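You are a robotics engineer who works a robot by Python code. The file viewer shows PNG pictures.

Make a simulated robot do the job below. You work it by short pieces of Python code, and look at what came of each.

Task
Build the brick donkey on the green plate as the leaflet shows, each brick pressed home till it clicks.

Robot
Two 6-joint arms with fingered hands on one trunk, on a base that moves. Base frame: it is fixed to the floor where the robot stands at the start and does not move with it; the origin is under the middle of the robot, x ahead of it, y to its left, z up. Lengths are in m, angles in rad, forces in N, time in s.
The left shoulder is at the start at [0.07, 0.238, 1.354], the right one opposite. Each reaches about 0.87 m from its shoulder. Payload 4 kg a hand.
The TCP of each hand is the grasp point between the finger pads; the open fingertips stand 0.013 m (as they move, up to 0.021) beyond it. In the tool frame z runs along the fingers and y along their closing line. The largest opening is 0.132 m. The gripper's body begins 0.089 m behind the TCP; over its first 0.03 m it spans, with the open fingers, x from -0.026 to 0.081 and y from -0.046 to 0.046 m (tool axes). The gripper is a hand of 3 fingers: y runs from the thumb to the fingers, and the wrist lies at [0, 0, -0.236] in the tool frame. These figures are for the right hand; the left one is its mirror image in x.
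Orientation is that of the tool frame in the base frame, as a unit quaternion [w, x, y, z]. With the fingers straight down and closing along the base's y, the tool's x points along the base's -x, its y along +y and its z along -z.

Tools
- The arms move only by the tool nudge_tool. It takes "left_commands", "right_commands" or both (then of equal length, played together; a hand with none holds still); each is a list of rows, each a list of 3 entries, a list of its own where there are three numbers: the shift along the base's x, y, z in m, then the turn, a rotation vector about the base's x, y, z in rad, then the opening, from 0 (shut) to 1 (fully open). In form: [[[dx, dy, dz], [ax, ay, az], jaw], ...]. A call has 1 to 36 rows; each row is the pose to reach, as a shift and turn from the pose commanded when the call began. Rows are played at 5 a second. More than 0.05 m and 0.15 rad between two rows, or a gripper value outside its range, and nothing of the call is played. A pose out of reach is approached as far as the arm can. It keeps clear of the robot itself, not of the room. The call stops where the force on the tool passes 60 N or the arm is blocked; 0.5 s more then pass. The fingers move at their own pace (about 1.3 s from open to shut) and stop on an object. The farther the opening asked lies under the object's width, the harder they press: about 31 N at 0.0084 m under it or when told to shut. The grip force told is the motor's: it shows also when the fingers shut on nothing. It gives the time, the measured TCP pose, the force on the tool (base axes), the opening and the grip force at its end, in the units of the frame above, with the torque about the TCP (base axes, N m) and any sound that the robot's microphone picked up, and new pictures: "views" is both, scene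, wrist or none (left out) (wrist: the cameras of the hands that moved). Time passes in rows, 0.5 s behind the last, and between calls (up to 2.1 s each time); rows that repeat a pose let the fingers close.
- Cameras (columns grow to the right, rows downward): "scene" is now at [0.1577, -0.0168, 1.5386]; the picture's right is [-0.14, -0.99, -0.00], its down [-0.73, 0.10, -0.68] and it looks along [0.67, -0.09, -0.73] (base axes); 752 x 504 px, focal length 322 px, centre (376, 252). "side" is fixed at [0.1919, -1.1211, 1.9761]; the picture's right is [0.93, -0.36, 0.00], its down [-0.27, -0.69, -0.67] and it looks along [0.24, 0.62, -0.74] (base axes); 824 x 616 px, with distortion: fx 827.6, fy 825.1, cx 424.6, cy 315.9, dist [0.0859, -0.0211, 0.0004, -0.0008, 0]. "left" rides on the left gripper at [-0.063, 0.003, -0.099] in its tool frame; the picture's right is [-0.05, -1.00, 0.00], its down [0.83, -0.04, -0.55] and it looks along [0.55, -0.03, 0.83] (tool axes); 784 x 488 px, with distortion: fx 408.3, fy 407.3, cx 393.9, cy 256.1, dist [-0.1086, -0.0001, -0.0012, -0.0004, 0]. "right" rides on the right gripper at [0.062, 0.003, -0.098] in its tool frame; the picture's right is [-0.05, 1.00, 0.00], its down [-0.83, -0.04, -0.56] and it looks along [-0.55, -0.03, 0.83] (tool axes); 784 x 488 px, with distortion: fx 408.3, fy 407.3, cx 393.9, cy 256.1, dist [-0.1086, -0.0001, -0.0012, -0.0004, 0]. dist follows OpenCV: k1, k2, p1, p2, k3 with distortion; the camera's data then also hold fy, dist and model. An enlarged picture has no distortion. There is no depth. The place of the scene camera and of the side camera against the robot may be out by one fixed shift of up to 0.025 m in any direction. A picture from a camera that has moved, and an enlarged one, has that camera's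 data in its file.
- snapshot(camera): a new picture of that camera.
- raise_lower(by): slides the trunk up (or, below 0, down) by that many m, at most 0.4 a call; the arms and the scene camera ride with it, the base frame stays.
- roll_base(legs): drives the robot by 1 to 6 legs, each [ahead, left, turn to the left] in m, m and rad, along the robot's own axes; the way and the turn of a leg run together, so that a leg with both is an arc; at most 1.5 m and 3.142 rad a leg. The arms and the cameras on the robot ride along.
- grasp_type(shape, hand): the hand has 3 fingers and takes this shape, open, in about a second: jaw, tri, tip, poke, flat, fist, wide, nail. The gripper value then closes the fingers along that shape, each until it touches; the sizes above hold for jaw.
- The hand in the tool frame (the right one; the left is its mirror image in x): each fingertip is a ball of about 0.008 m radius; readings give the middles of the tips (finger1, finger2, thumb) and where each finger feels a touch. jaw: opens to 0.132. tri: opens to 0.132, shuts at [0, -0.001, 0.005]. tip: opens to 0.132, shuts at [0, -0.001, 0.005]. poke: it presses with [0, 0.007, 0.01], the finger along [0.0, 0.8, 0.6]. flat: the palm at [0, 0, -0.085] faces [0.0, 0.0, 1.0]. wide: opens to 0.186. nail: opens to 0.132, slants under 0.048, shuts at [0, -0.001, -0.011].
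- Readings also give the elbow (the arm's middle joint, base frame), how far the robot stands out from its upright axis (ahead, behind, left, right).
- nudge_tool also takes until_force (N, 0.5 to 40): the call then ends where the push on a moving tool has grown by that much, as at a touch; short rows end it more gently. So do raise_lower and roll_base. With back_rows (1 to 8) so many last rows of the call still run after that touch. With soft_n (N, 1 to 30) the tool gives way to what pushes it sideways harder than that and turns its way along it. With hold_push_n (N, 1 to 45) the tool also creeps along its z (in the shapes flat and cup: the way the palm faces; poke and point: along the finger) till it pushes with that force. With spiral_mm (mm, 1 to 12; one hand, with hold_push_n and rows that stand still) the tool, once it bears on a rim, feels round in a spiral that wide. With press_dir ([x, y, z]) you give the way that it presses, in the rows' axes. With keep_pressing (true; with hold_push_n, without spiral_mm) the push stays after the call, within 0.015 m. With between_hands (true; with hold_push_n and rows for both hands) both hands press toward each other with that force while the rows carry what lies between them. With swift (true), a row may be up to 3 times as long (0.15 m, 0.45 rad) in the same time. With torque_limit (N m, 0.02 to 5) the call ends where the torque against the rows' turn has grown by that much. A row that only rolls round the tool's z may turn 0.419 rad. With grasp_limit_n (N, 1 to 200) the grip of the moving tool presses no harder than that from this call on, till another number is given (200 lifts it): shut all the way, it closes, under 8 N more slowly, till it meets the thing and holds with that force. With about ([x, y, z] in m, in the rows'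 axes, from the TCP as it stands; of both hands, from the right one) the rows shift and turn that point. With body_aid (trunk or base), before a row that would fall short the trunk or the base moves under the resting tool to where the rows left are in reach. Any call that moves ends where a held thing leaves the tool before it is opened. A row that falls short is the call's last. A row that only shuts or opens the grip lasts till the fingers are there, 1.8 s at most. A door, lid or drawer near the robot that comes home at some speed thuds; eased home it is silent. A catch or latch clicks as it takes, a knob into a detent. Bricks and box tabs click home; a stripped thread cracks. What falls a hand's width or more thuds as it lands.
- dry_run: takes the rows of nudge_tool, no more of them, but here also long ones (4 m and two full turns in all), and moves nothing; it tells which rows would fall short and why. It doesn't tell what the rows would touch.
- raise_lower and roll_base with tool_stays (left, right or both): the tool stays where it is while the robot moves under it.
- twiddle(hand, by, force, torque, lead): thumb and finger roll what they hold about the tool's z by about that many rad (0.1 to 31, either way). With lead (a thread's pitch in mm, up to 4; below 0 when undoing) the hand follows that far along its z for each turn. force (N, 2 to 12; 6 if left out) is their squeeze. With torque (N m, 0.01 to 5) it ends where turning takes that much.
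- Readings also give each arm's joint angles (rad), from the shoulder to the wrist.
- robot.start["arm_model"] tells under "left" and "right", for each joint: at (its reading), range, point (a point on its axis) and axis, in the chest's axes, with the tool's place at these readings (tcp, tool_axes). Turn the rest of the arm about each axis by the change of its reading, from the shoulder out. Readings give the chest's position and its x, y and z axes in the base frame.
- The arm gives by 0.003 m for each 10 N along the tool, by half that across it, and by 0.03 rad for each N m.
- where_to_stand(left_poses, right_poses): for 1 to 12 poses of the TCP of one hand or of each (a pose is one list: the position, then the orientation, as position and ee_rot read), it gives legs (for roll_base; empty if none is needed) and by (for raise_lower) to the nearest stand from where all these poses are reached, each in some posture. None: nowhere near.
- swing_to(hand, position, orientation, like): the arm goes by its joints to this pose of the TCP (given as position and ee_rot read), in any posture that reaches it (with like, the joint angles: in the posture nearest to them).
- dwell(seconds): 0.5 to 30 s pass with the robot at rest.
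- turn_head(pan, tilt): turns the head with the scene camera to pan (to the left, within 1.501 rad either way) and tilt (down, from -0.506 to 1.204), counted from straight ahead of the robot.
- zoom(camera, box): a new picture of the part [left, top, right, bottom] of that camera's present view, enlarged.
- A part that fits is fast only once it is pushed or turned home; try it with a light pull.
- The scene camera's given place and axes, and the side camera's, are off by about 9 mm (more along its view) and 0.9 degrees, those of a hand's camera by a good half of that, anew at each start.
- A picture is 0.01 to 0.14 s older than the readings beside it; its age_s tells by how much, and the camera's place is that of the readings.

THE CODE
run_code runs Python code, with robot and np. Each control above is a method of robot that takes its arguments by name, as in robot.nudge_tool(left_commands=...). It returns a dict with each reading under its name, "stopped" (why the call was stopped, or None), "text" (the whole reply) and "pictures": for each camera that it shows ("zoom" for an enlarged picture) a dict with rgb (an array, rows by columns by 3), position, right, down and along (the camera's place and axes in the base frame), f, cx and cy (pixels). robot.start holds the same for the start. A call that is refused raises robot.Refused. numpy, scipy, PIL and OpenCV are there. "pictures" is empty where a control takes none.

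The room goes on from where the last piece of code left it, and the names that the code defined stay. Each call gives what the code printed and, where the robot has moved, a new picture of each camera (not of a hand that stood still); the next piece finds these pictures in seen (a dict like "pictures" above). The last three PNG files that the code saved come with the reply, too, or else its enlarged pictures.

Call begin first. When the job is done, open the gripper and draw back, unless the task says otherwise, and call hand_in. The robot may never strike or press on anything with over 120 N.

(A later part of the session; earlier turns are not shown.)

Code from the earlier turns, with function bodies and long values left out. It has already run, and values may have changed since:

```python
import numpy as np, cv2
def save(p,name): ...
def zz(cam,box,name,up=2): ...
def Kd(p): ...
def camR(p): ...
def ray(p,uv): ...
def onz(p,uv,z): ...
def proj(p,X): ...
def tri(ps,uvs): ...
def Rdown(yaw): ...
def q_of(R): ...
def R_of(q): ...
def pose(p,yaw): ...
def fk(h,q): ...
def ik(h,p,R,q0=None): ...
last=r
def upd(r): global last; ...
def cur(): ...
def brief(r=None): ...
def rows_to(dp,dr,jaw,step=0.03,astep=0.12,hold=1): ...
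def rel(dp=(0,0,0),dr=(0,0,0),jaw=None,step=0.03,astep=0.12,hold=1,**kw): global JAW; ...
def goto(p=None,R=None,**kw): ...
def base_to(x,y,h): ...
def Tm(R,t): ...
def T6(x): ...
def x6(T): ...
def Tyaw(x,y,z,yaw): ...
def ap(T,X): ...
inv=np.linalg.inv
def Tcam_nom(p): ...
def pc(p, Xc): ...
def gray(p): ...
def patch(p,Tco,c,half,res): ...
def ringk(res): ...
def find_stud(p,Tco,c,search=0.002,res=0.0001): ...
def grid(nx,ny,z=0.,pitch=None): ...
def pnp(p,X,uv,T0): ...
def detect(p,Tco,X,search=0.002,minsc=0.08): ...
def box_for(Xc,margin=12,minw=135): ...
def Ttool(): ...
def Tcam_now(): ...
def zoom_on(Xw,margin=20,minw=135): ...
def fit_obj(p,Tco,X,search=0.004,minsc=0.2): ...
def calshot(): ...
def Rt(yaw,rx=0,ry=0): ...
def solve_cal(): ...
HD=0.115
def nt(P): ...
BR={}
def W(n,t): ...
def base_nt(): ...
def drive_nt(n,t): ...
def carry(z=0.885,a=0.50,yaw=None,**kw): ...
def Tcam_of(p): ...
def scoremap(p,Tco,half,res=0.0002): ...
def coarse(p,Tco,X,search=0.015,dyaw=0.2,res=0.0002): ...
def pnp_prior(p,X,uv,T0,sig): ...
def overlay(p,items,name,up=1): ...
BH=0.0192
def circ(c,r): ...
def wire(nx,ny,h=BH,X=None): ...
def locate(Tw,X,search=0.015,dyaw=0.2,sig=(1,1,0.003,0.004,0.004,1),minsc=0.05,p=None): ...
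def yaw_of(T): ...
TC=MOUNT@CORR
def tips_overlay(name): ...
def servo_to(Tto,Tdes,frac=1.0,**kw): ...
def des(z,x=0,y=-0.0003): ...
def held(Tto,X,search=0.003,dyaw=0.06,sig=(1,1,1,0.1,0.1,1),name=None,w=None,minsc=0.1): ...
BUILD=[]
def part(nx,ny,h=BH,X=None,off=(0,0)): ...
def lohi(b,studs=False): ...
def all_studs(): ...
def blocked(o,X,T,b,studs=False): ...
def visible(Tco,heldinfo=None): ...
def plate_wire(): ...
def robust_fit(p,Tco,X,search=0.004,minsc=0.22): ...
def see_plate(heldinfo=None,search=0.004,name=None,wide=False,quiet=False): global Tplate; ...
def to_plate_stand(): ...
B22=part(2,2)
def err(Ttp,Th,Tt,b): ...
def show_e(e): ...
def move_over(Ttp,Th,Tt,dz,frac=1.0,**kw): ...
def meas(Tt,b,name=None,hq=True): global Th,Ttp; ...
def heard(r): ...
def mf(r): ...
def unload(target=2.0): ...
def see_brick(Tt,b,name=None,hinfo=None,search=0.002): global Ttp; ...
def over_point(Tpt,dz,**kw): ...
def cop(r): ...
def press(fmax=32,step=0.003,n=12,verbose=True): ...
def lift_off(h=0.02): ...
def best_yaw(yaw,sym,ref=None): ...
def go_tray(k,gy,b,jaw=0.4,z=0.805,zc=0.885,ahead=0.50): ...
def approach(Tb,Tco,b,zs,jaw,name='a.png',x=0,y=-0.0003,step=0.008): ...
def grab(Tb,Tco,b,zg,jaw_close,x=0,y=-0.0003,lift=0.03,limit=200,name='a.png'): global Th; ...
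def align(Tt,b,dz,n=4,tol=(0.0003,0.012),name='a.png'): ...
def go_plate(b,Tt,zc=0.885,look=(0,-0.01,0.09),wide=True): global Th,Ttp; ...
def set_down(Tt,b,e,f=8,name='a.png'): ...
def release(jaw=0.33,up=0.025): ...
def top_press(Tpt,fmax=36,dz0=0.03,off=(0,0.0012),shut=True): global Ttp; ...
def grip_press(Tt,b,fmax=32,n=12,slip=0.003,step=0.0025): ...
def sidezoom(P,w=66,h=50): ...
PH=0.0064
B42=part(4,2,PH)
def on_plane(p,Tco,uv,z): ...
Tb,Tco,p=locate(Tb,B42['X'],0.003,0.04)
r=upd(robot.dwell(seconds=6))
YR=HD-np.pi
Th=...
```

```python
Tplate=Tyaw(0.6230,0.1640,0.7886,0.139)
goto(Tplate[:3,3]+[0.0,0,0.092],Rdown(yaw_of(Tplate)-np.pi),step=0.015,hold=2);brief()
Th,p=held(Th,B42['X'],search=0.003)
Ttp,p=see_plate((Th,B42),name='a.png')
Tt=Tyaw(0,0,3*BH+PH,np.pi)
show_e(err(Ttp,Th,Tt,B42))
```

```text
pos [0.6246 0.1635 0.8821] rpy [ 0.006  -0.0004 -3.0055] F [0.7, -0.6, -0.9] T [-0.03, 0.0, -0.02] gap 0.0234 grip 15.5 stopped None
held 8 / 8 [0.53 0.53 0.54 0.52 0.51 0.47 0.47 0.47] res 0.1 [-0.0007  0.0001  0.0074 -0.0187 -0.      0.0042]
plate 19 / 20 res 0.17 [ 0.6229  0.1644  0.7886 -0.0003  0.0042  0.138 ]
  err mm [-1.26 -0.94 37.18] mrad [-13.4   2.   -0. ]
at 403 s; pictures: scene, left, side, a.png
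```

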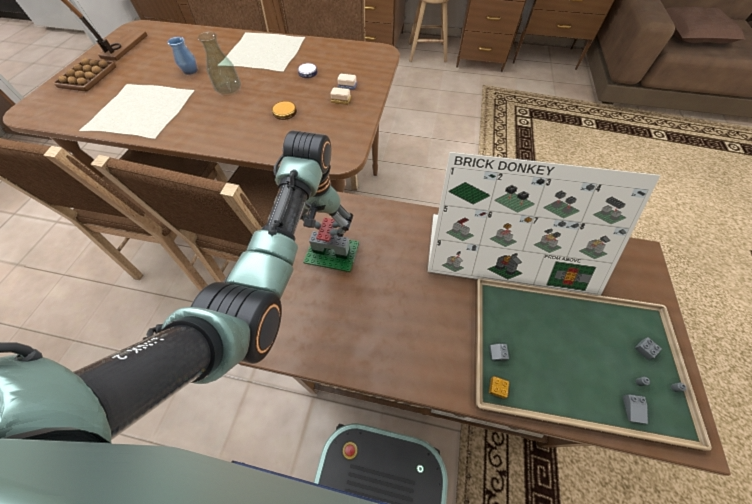

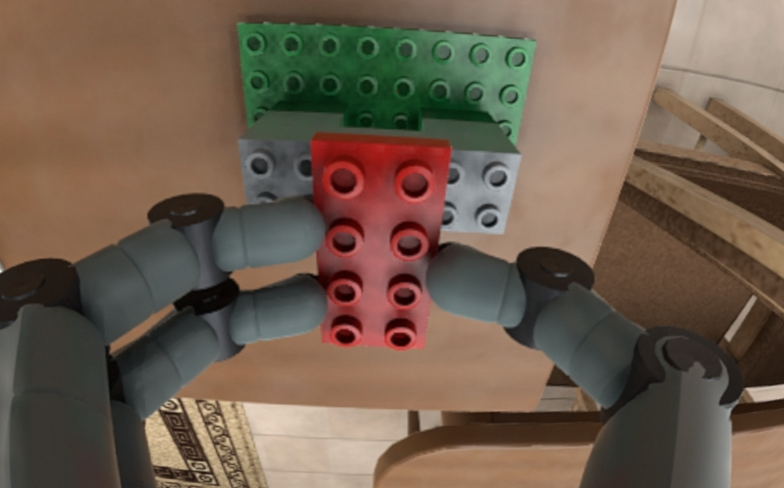

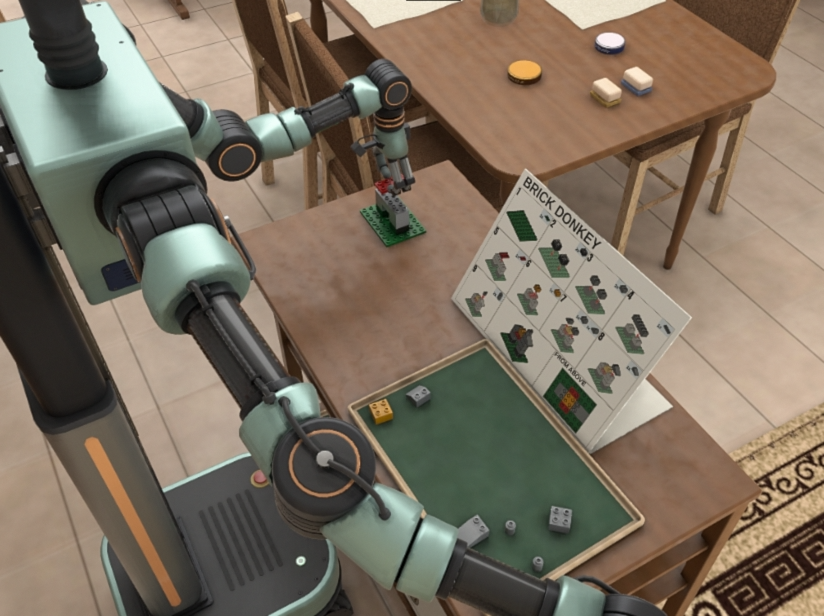

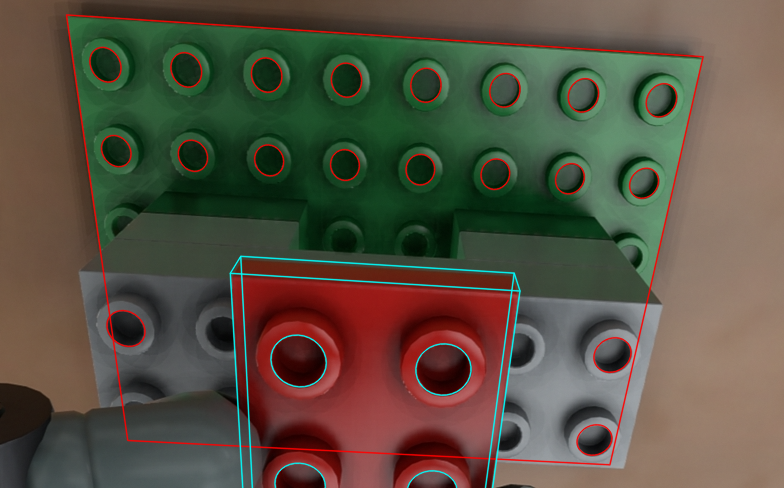

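```python
move_over(Ttp,Th,Tt,0.016,step=0.008,hold=2)
e=align(Tt,B42,0.007,n=5,tol=(0.00035,0.01));brief();print(x6(Tplate))
zz('side',[355,165,435,235],'b.png',1);
```

```text
held 8 / 8 [0.53 0.52 0.54 0.52 0.51 0.46 0.47 0.47] res 0.11 [-0.0007  0.0002  0.0074 -0.0191  0.0002  0.0041]
  err mm [ 1.87 -0.71 15.18] mrad [-7.4  7.6 -0.2]
held 8 / 8 [0.53 0.52 0.54 0.52 0.5  0.46 0.47 0.46] res 0.1 [-0.0007  0.0002  0.0074 -0.0196  0.0004  0.0041]
  err mm [-1.01  0.66  7.35] mrad [-0.6 -4.2  0.1]
held 8 / 8 [0.53 0.52 0.54 0.52 0.5  0.46 0.47 0.46] res 0.1 [-0.0007  0.0002  0.0074 -0.0199  0.0004  0.0041]
  err mm [-0.84 -0.15  7.51] mrad [-0.6 -4.4 -0. ]
held 8 / 8 [0.53 0.52 0.54 0.52 0.5  0.46 0.47 0.46] res 0.1 [-0.0007  0.0002  0.0074 -0.0201  0.0004  0.0042]
  err mm [-0.75  0.4   7.08] mrad [-1.3 -4.   0.2]
held 8 / 8 [0.53 0.52 0.54 0.52 0.5  0.46 0.47 0.46] res 0.1 [-0.0007  0.0002  0.0074 -0.0202  0.0003  0.0042]
  err mm [ 0.76 -0.47  7.07] mrad [4.9 5.6 0.1]
held 8 / 8 [0.52 0.52 0.54 0.52 0.51 0.45 0.47 0.46] res 0.11 [-0.0007  0.      0.0074 -0.0171 -0.0006  0.004 ]
  err mm [-0.58  0.37  7.33] mrad [-2.2  0.6 -0.2]
pos [0.6249 0.1631 0.8527] rpy [ 0.018  -0.0012 -3.0075] F [0.0, 0.0, 0.3] T [0.0, -0.02, 0.0] gap 0.0233 grip 14.6 stopped None
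[ 0.6228  0.1637  0.7883 -0.0019  0.003   0.1371]
8.76 times; it has an f, cx and cy of its own
at 408 s; pictures: scene, left, side, a.png, b.png
```

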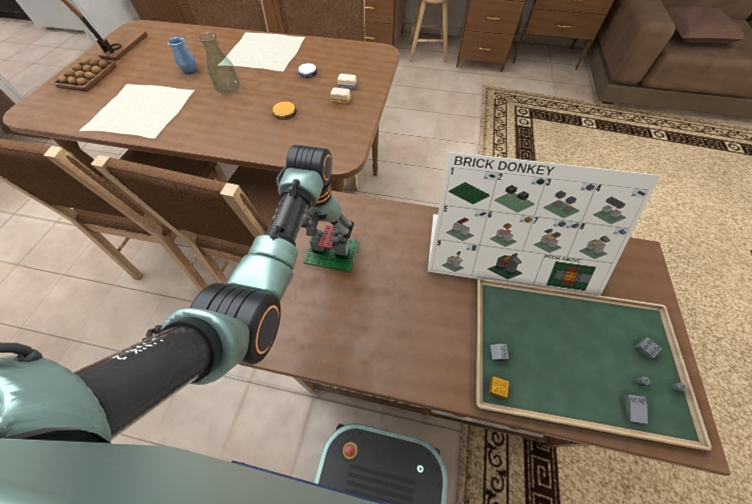

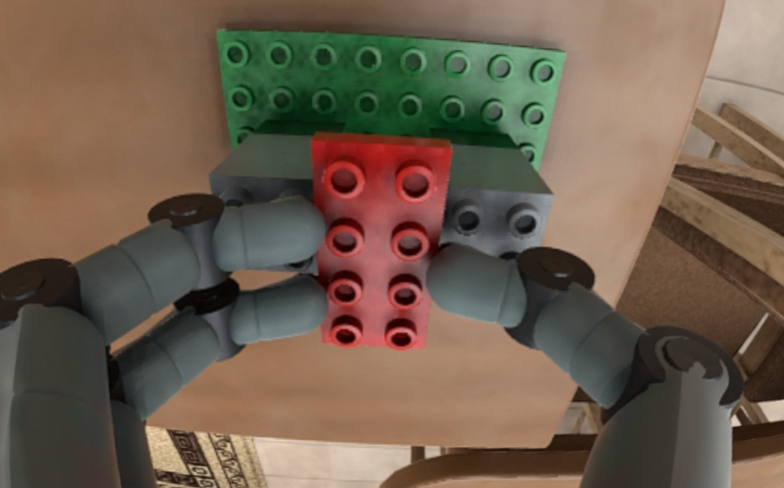

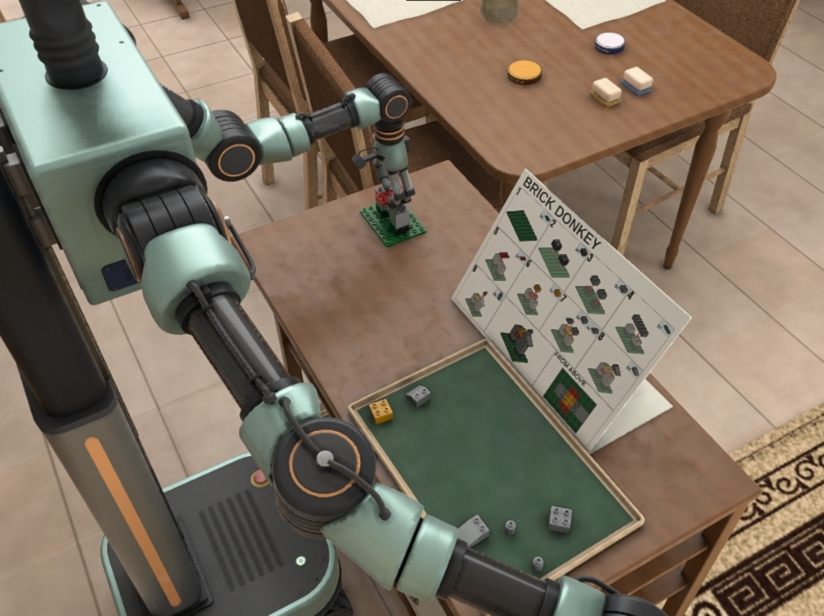

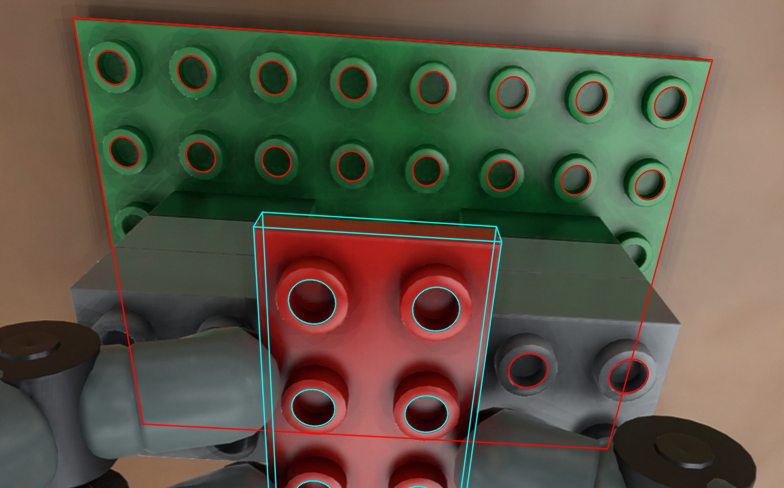

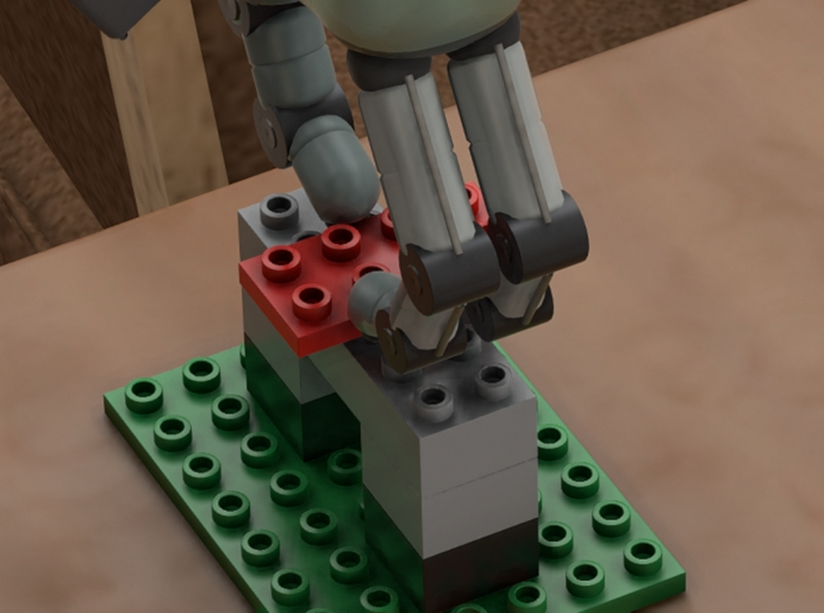

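```python
e=set_down(Tt,B42,e,f=5);heard(last)
```

```text
F [-0.18  0.32  2.07] [ 6.  12.5]
held 8 / 8 [0.53 0.53 0.54 0.52 0.51 0.47 0.47 0.47] res 0.1 [-0.0008 -0.0003  0.0074 -0.0018 -0.0051  0.0002]
  err mm [-0.18  0.17  3.44] mrad [13.3 -6.4 -1.2]
  F [-0.81 -0.15  6.31] [1.7 5.1] False
held 8 / 8 [0.53 0.53 0.55 0.52 0.52 0.46 0.47 0.47] res 0.1 [-0.0008 -0.0003  0.0076 -0.0084 -0.007   0.0003]
  err mm [-0.22  0.19  3.23] mrad [ 6.3 -7.6 -0.9]
   left_wrist_force: [-1.0, 0.2, 5.5] | left_mean force: [-0.81, -0.15, 6.31] | left_finger_gap: 0.0235 | left_grip_force: 15.2 | left_touch: [[-0.0119, 0.0147, -0.0036], [0.0099, 0.015, -0.0036], [-0.0008, -0.016, -0.0035]]
at 411 s; pictures: scene, left, side, a.png
```

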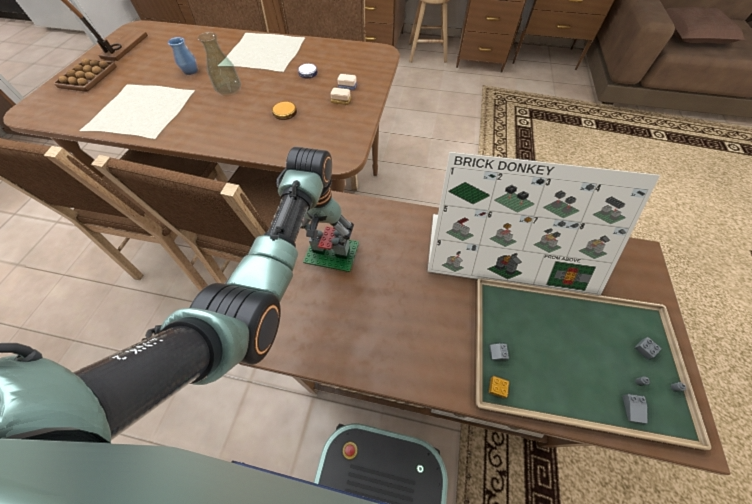

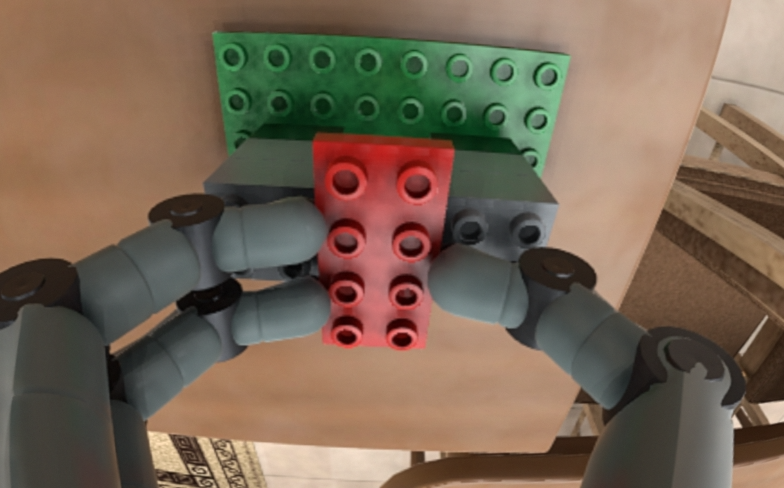

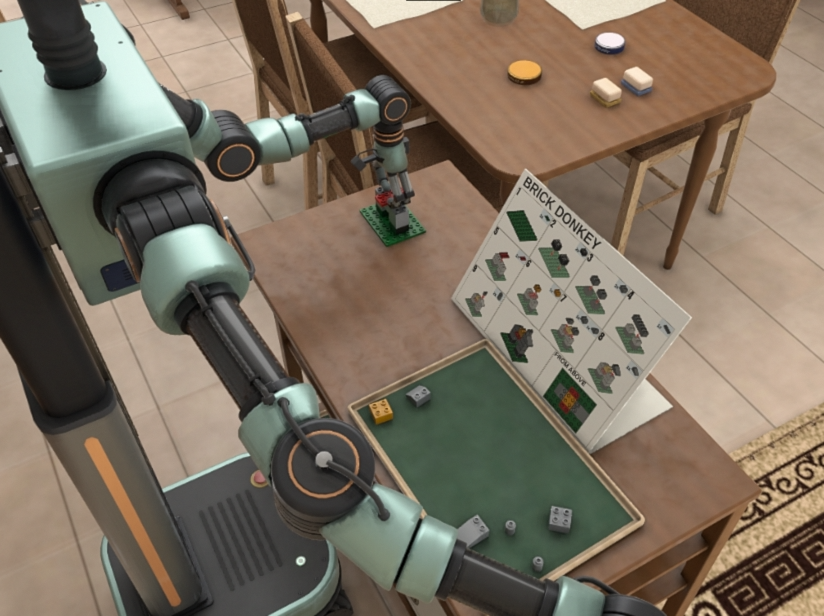

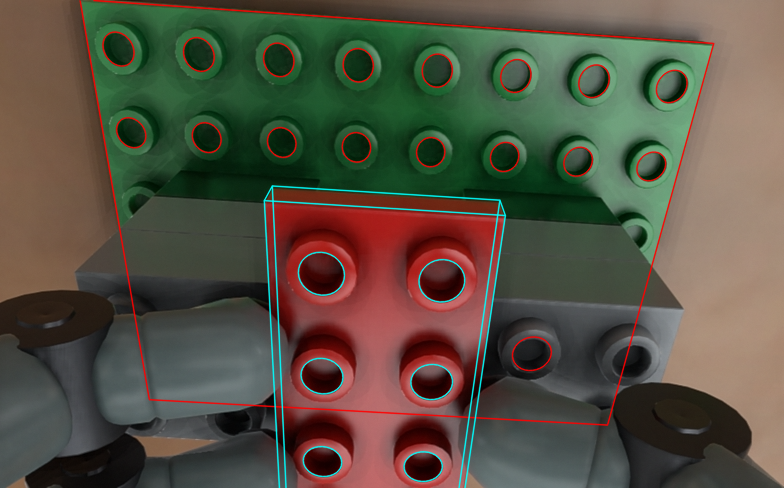

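```python
print(grip_press(Tt,B42,fmax=15,n=6,slip=0.002,step=0.002));heard(last)
```

```text
F [-1.99  0.12  9.16] [2.8 0.9] gap 0.0235 
held 8 / 8 [0.52 0.53 0.54 0.51 0.5  0.46 0.46 0.46] res 0.09 [-0.0008 -0.0002  0.0079 -0.0241 -0.0103  0.0006]
  err mm [-0.22  0.15  2.82] mrad [-8.9 -9.1 -0.8]
  F [-2.02 -0.11  8.13] [0.8 3.9] gap 0.0239 
held 8 / 8 [0.53 0.52 0.54 0.52 0.51 0.46 0.47 0.46] res 0.11 [-0.0008 -0.0001  0.0079 -0.0278 -0.01    0.0004]
  err mm [0.   0.13 0.93] mrad [-13.   -5.2  -0.8]
  F [-2.08 -1.62 10.6 ] [8.2 0.1] gap 0.0241 CLICK
held 8 / 8 [0.53 0.53 0.54 0.52 0.51 0.46 0.47 0.46] res 0.1 [-0.0008 -0.0001  0.008  -0.0272 -0.0056  0.0007]
  err mm [-0.05  0.14  0.41] mrad [-10.4   1.   -1. ]
(True, array([-0.0001,  0.0001,  0.0004, -0.0104,  0.001 , -0.001 ]))
   left_wrist_force: [-1.8, -0.8, 10.9] | left_mean force: [-2.08, -1.62, 10.6] | left_finger_gap: 0.0241 | left_grip_force: 14.9 | left_touch: [[-0.0124, 0.0156, -0.0037], [0.012, 0.0151, -0.0052], [-0.0001, -0.0157, -0.004]] | heard: click
at 414 s; pictures: scene, left, side, a.png
```

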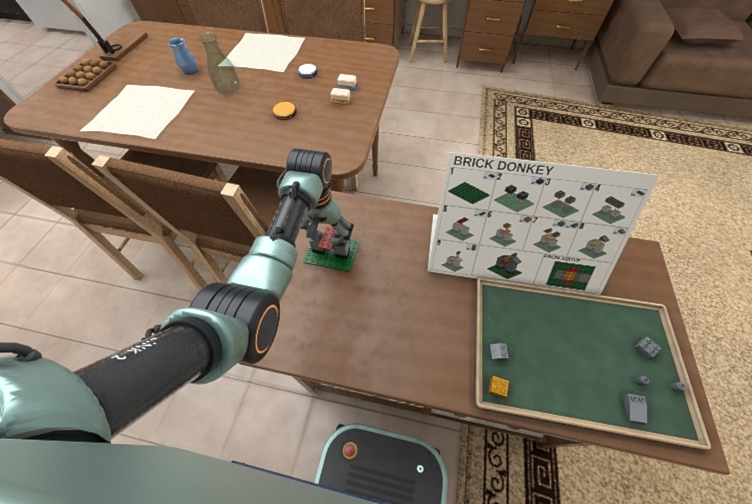

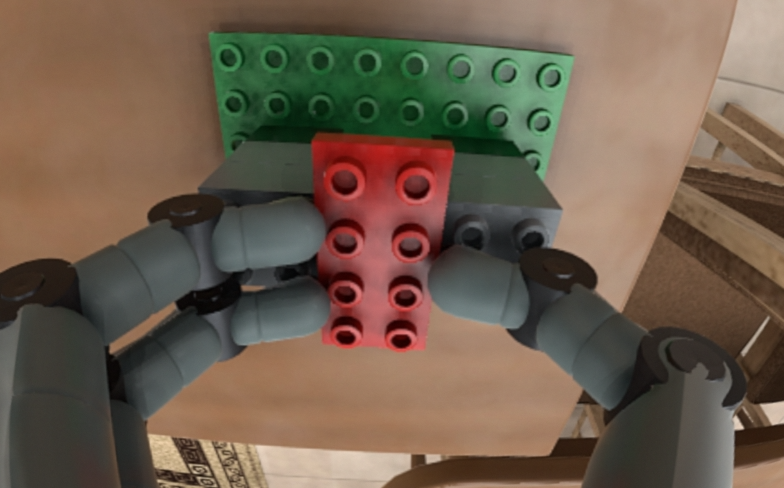

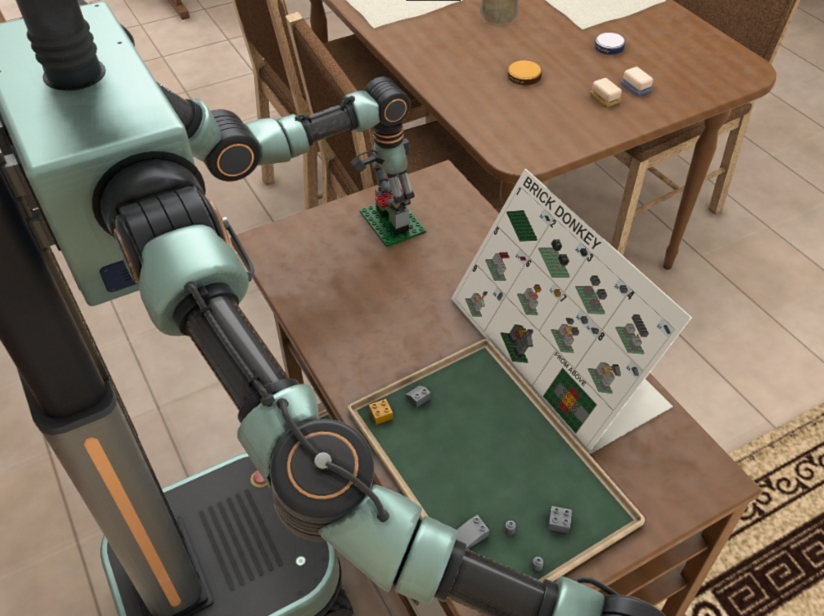

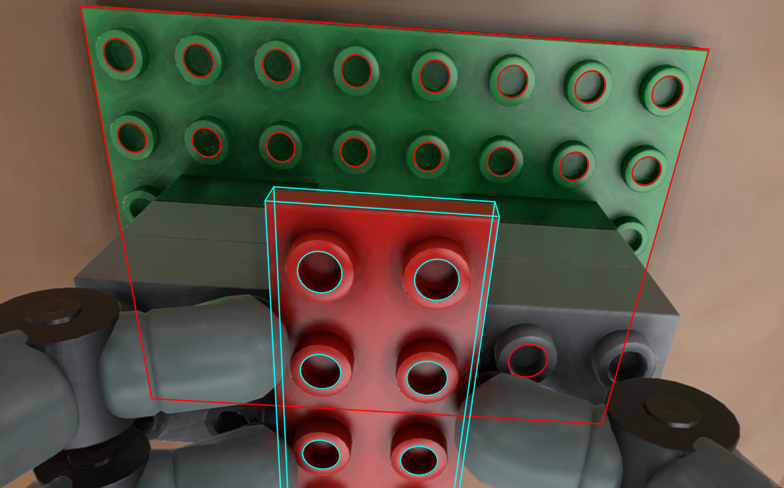

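```python
unload(0.0)
r=rel(jaw=0.215,hold=4);heard(r)
r=rel([0,0,0.003],step=0.001,hold=2,until_force=4);heard(r)
r=rel(jaw=0.3,hold=3)
r=rel([0,0,0.025],step=0.005,hold=2)
e=see_brick(Tt,B42,'a.png')
BUILD.append(dict(B42,T=Tt,name='red'))
rel([0,0,0.03]);upd(robot.grasp_type(shape='jaw',hand='left'));JAW=1.0
rel(jaw=0.4,hold=3,grasp_limit_n=200);brief()
zz('side',[355,170,435,240],'b.png',1);
```

```text
unloaded [ 0.01 -0.42  0.45]
   left_wrist_force: [0.6, 0.6, 0.2] | left_mean force: [0.05, -0.18, 0.01] | left_finger_gap: 0.0284 | left_grip_force: 0.0 | left_touch: [-, [0.0141, 0.0172, -0.0031], -]
   left_wrist_force: [0.8, 0.2, -0.6] | left_mean force: [0.08, -0.25, -0.46] | left_finger_gap: 0.0283 | left_grip_force: 0.1 | left_touch: [-, [0.0079, 0.0184, -0.003], -]
plate 23 / 24 res 0.19 [0.6217 0.1634 0.7878 0.0006 0.0038 0.1213]
held 8 / 8 [0.49 0.48 0.46 0.46 0.45 0.44 0.48 0.47] res 0.07 [-0.0021  0.0002 -0.0206 -0.0247 -0.0001 -0.014 ]
  err mm [-0.1  -0.04  0.08] mrad [-5.8  0.1 -1. ]
pos [0.6223 0.1644 0.9031] rpy [ 0.016  -0.0011 -3.0075] F [-0.3, -0.1, -0.7] T [0.01, -0.02, 0.01] gap 0.0517 grip 0.1 stopped None
8.76 times; it has an f, cx and cy of its own
at 426 s; pictures: scene, left, side, a.png, b.png
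```

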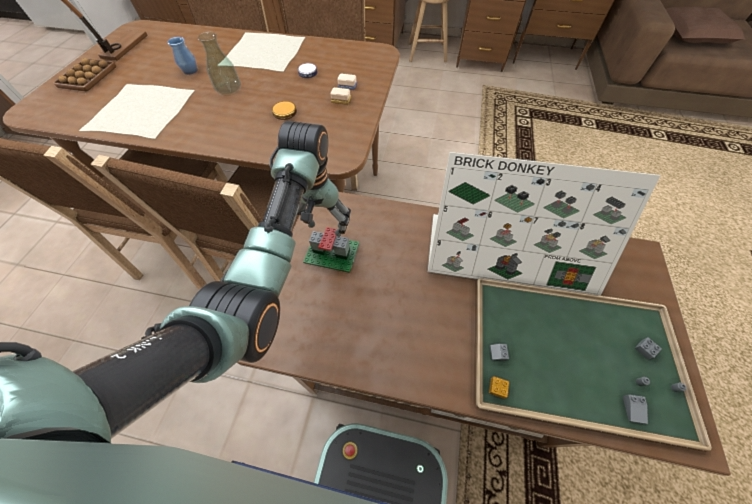

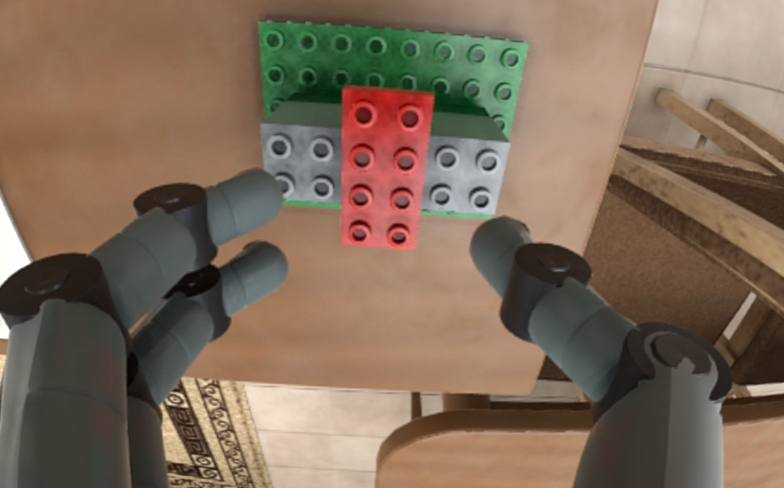

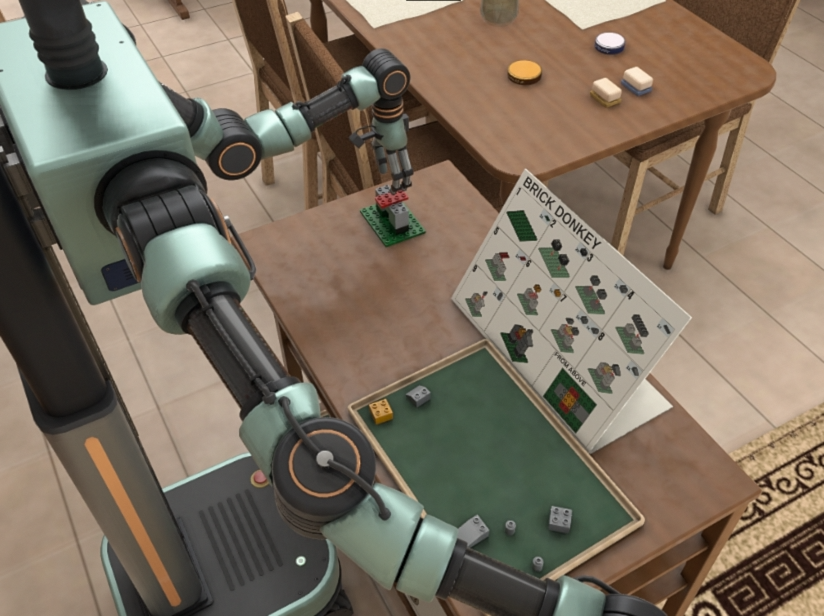

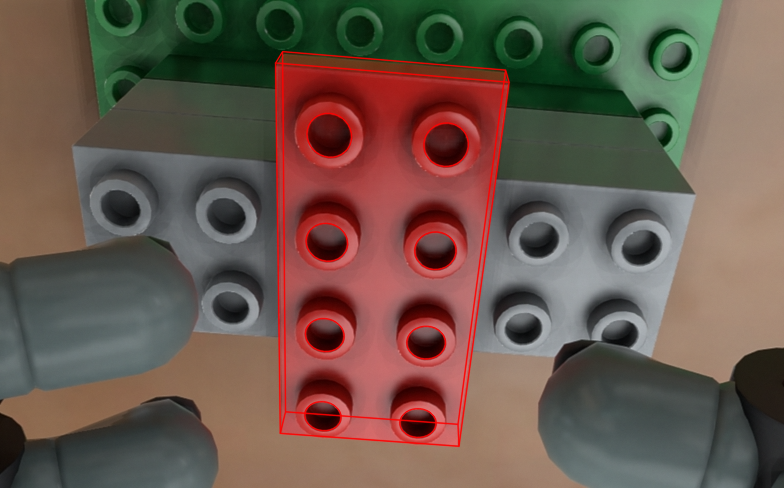

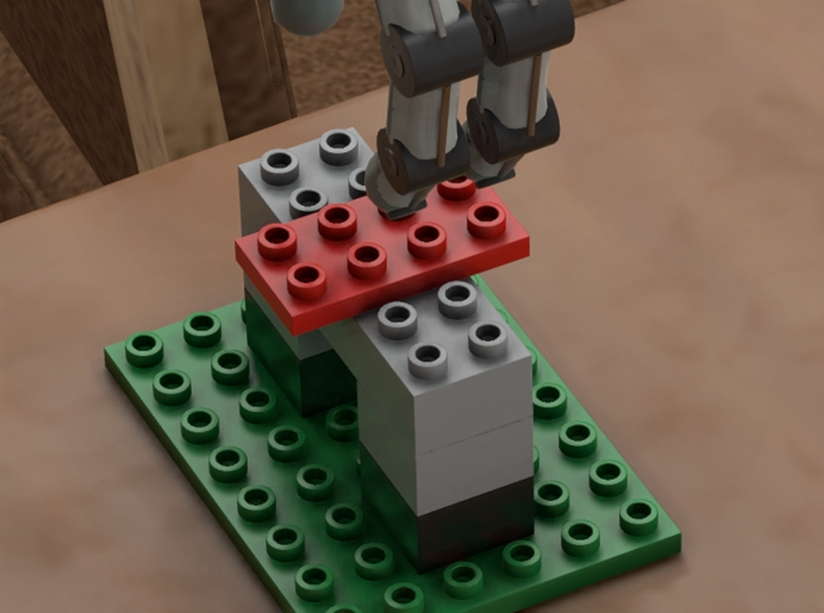

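```python
r=upd(robot.raise_lower(by=0.04));print(r['chest position'],r['left_position'])
gy=best_yaw(BR['yel'][1],np.pi/2)
Tb,Tco,p=go_tray('yel',gy,B22,zc=0.93)
p=robot.zoom(camera='left',box=[250,20,620,330])['pictures']['zoom']
overlay(p,[(Tco,wire(2,2),(0,255,255))]+[(Tco,[circ([x,y,-0.0095],r_) for x,y,r_ in [(0.012,0.028,0.008),(-0.012,0.028,0.008),(0,-0.029,0.009)]],(255,0,255))],'a.png',2)
pY=p;TcoY=Tco
```

```text
[0.0855, -0.1564, 1.3937] [0.6234, 0.1638, 0.9419]
base nt [-0.1151 -0.5939] odo [-0.0366, -0.6081, 0.112] chest [-0.0462, -0.6032, 1.3953] [0.994, 0.1089, 0.0067] None
loc 4 / 4 sc [0.45 0.46 0.45 0.45] res 0.03 [ 0.4312 -0.3065  0.8072 -0.001  -0.     -1.5398]
at 436 s; pictures: scene, right, left, side, a.png
```

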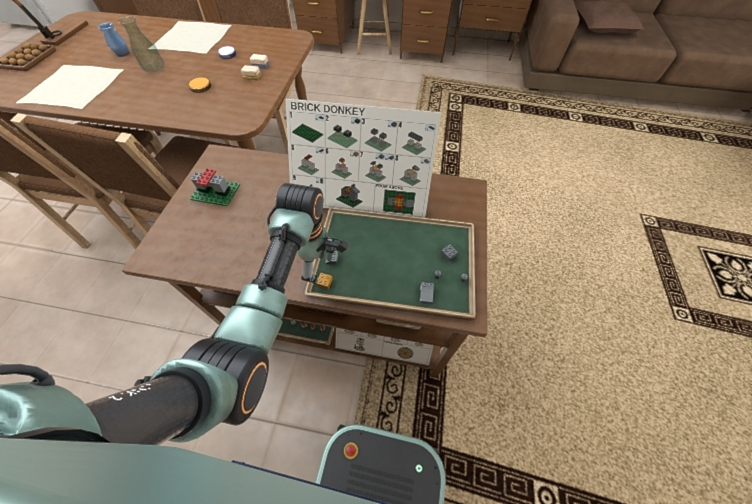

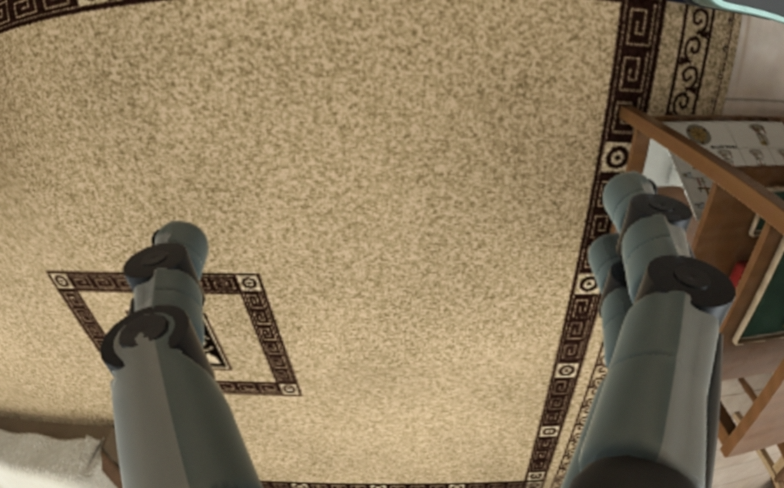

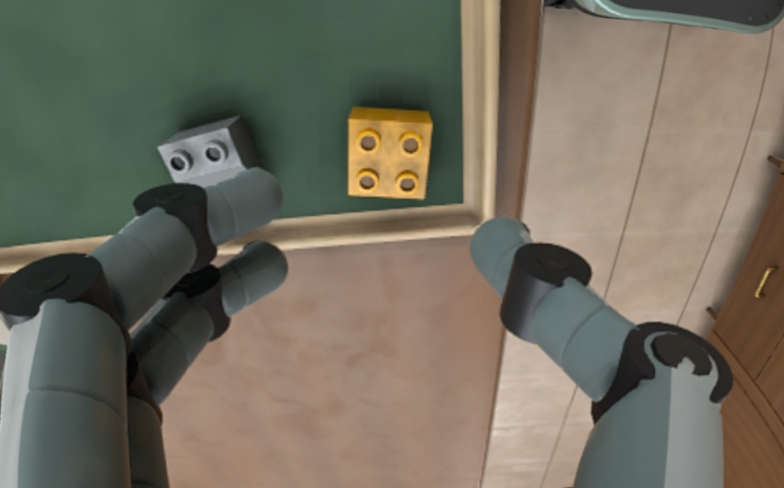

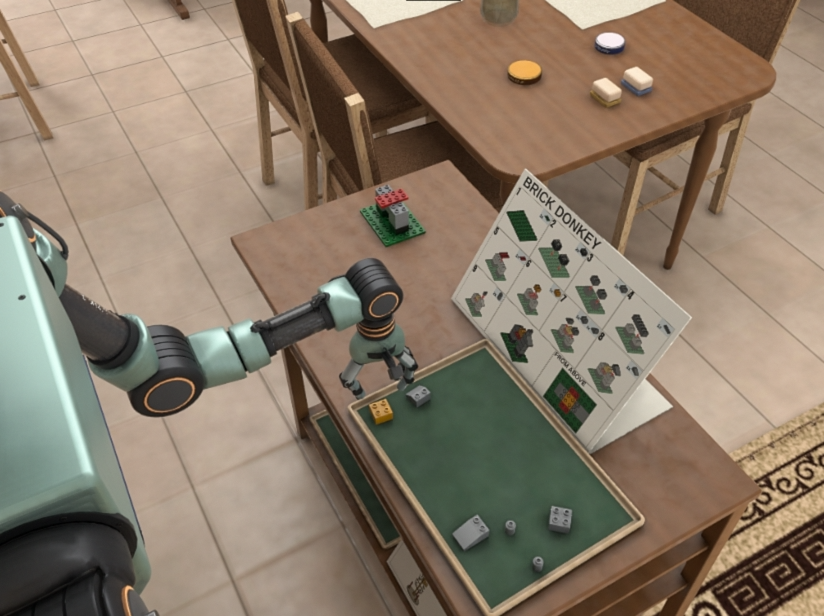

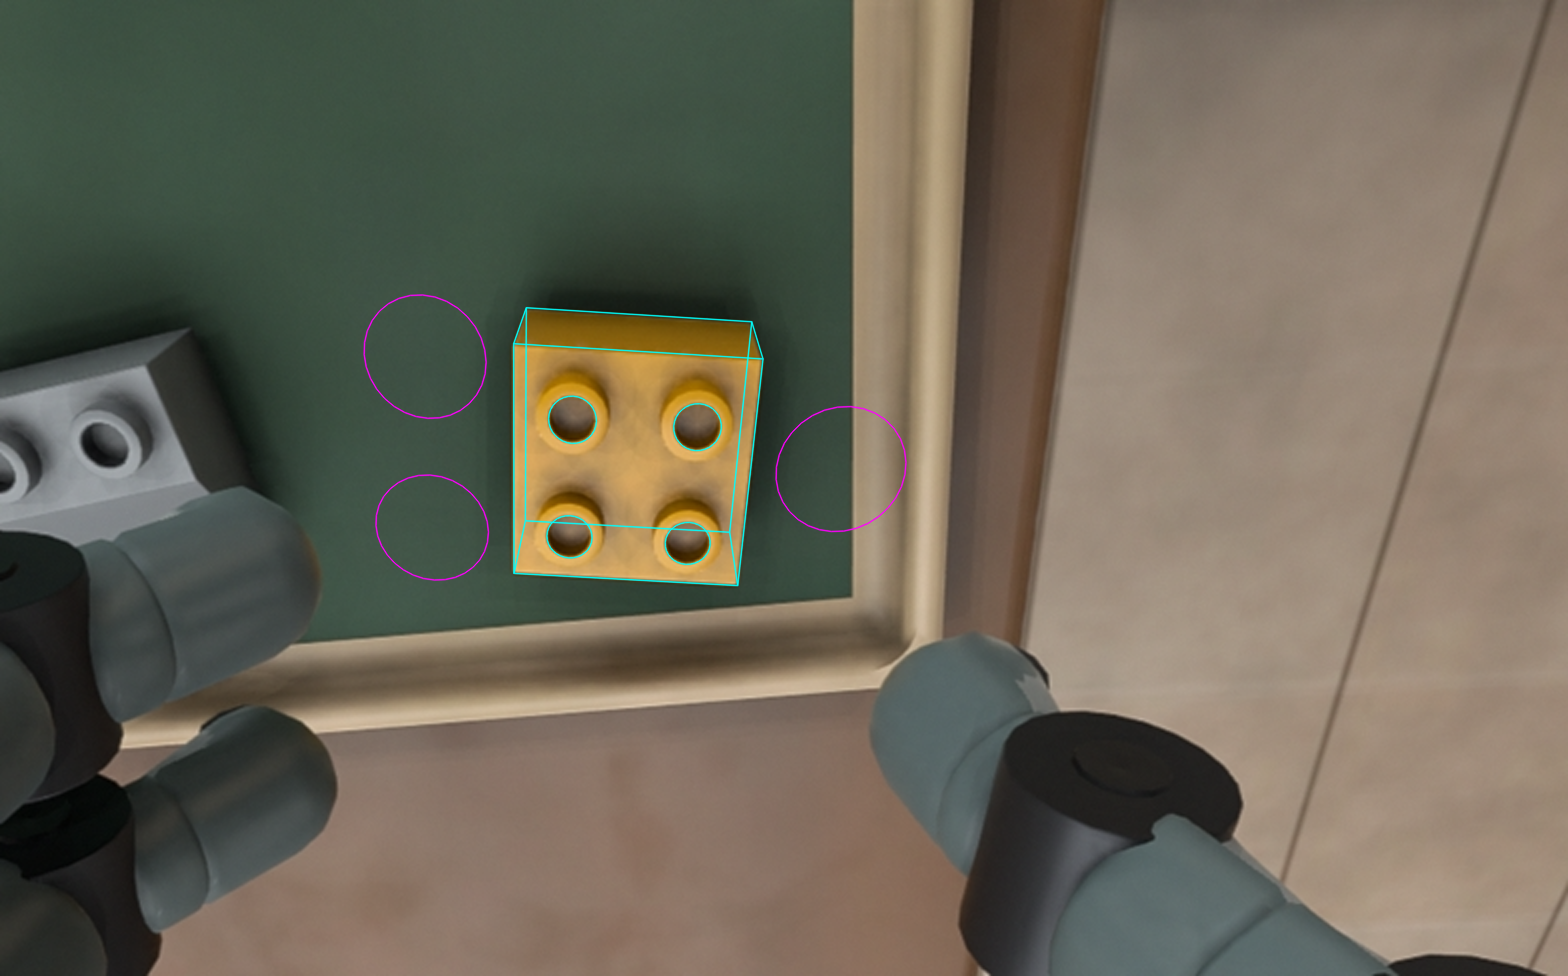

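```python
Tb,Tco=approach(Tb,Tco,B22,[0.025,0.017],0.29,y=0.0)
print(grab(Tb,Tco,B22,-0.0052,0.15,y=0.0))
```

```text
loc 4 / 4 sc [0.46 0.45 0.43 0.41] res 0.02 [ 0.4305 -0.307   0.8065 -0.0002  0.001  -1.54  ]
   in tool [-0.0006 -0.0005 -0.024  -0.0011 -0.0023  0.001 ] [0.01 0.07 0.26]
loc 4 / 4 sc [0.47 0.47 0.43 0.42] res 0.08 [ 0.4316 -0.3063  0.8075  0.003   0.0065 -1.5395]
   in tool [-0.0006 -0.0003 -0.0173 -0.0019  0.0015  0.0014] [0.02 0.08 0.35]
loc 4 / 4 sc [0.5  0.55 0.44 0.43] res 0.03 [ 0.4312 -0.305   0.8068  0.0021  0.004  -1.541 ]
   in tool [0.0003 0.0004 0.0044 0.0058 0.0045 0.0016] [ 0.36  0.36 -0.41]
   left_wrist_force: [-0.6, -0.3, 0.1] | left_mean force: [0.1, -0.03, 0.16] | left_finger_gap: 0.0274 | left_grip_force: 27.0 | left_touch: [[-0.0118, 0.0164, 0.005], [0.0114, 0.0161, 0.0047], [-0.0003, -0.0148, 0.0047]]
   left_wrist_force: [-0.7, 0.0, 0.1] | left_finger_gap: 0.0275 | left_grip_force: 27.1 | left_touch: [[-0.0125, 0.0173, 0.0055], [0.0114, 0.0156, 0.0054], [0.0, -0.0155, 0.0038]]
held 4 / 4 [0.51 0.51 0.43 0.42] res 0.01 [ 0.0004  0.0011  0.0056 -0.0236  0.0005  0.0132]
True
at 444 s; pictures: scene, left, side, a.png
```

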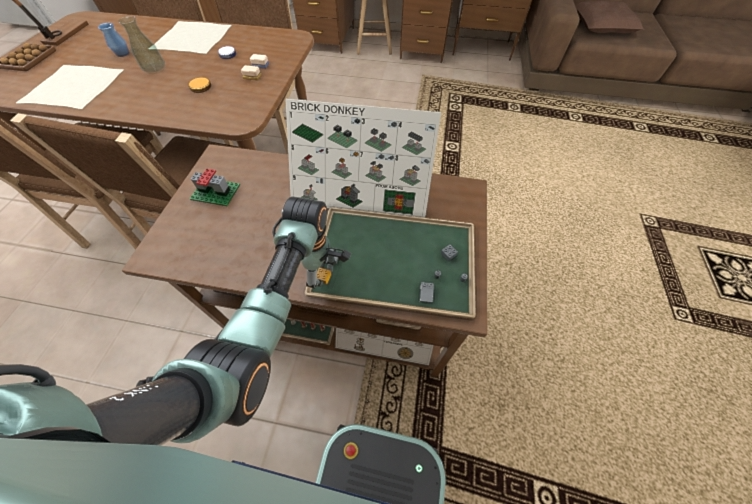

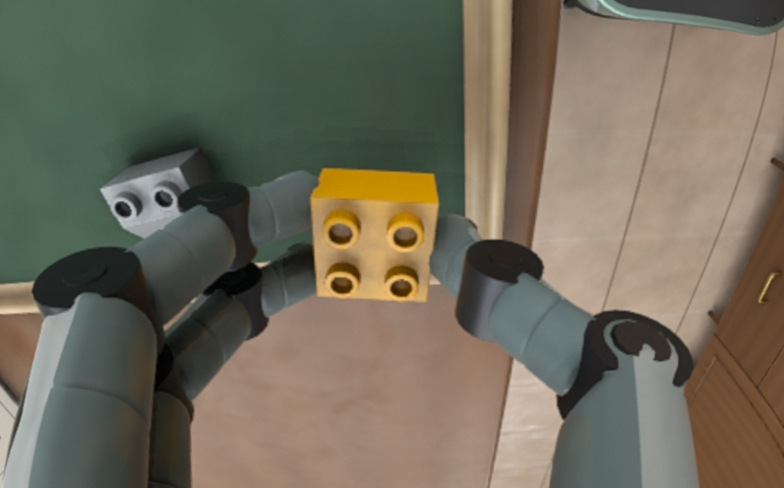

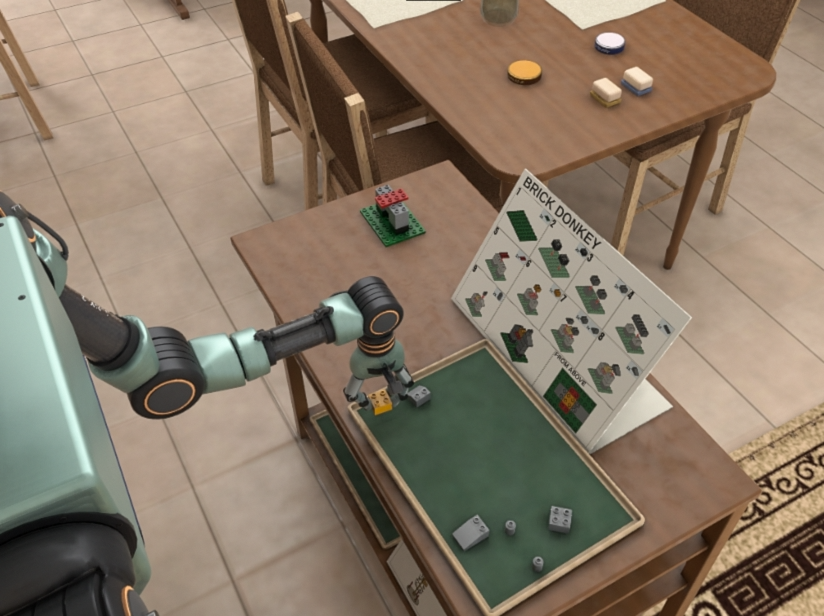

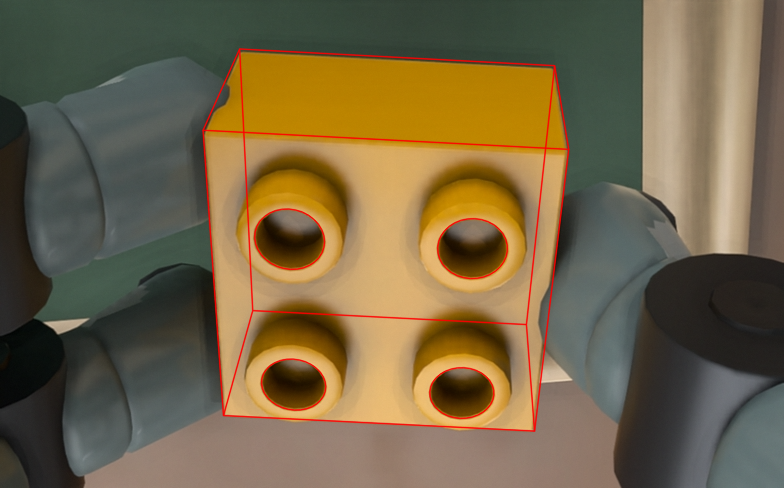

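```python
def go_plate(b,dyaw=-np.pi/2,zc=0.93,look=(0,-0.01,0.125)):
    global Th,Ttp
    carry(zc,yaw=HD+dyaw,step=0.02);to_plate_stand()
    goto(Tplate[:3,3]+np.r_[W(look[0],look[1]),look[2]],Rdown(yaw_of(Tplate)+dyaw),step=0.02,hold=2)
    Th,p=held(Th,b['X']) if not b.get('fit') else b['fit'](Th)
    Ttp,p=see_plate((Th,b),name='b.png')
Tt=Tyaw(0,0,4*BH+PH,np.pi)
go_plate(B22,-np.pi,look=(0,0,0.12));brief()
show_e(err(Ttp,Th,Tt,B22))
```

```text
base nt [ 0.0791 -0.1655] odo [0.0929, -0.1546, 0.106] chest [0.0976, -0.1553, 1.3945] [0.9939, 0.1101, -0.002] None
held 4 / 4 [0.52 0.5  0.46 0.46] res 0.01 [ 0.0003  0.001   0.0054 -0.0213  0.0017  0.0135]
plate 21 / 22 res 0.19 [0.6212 0.1638 0.7881 0.0001 0.0046 0.1203]
pos [0.619  0.1652 0.9083] rpy [-0.004   0.0002 -3.0215] F [-0.7, 0.8, -0.3] T [-0.02, 0.0, 0.0] gap 0.0275 grip 27.6 stopped None
  err mm [ 3.65 -1.35 41.99] mrad [-20.9   5.9  12.5]
at 452 s; pictures: scene, right, left, side, b.png
```

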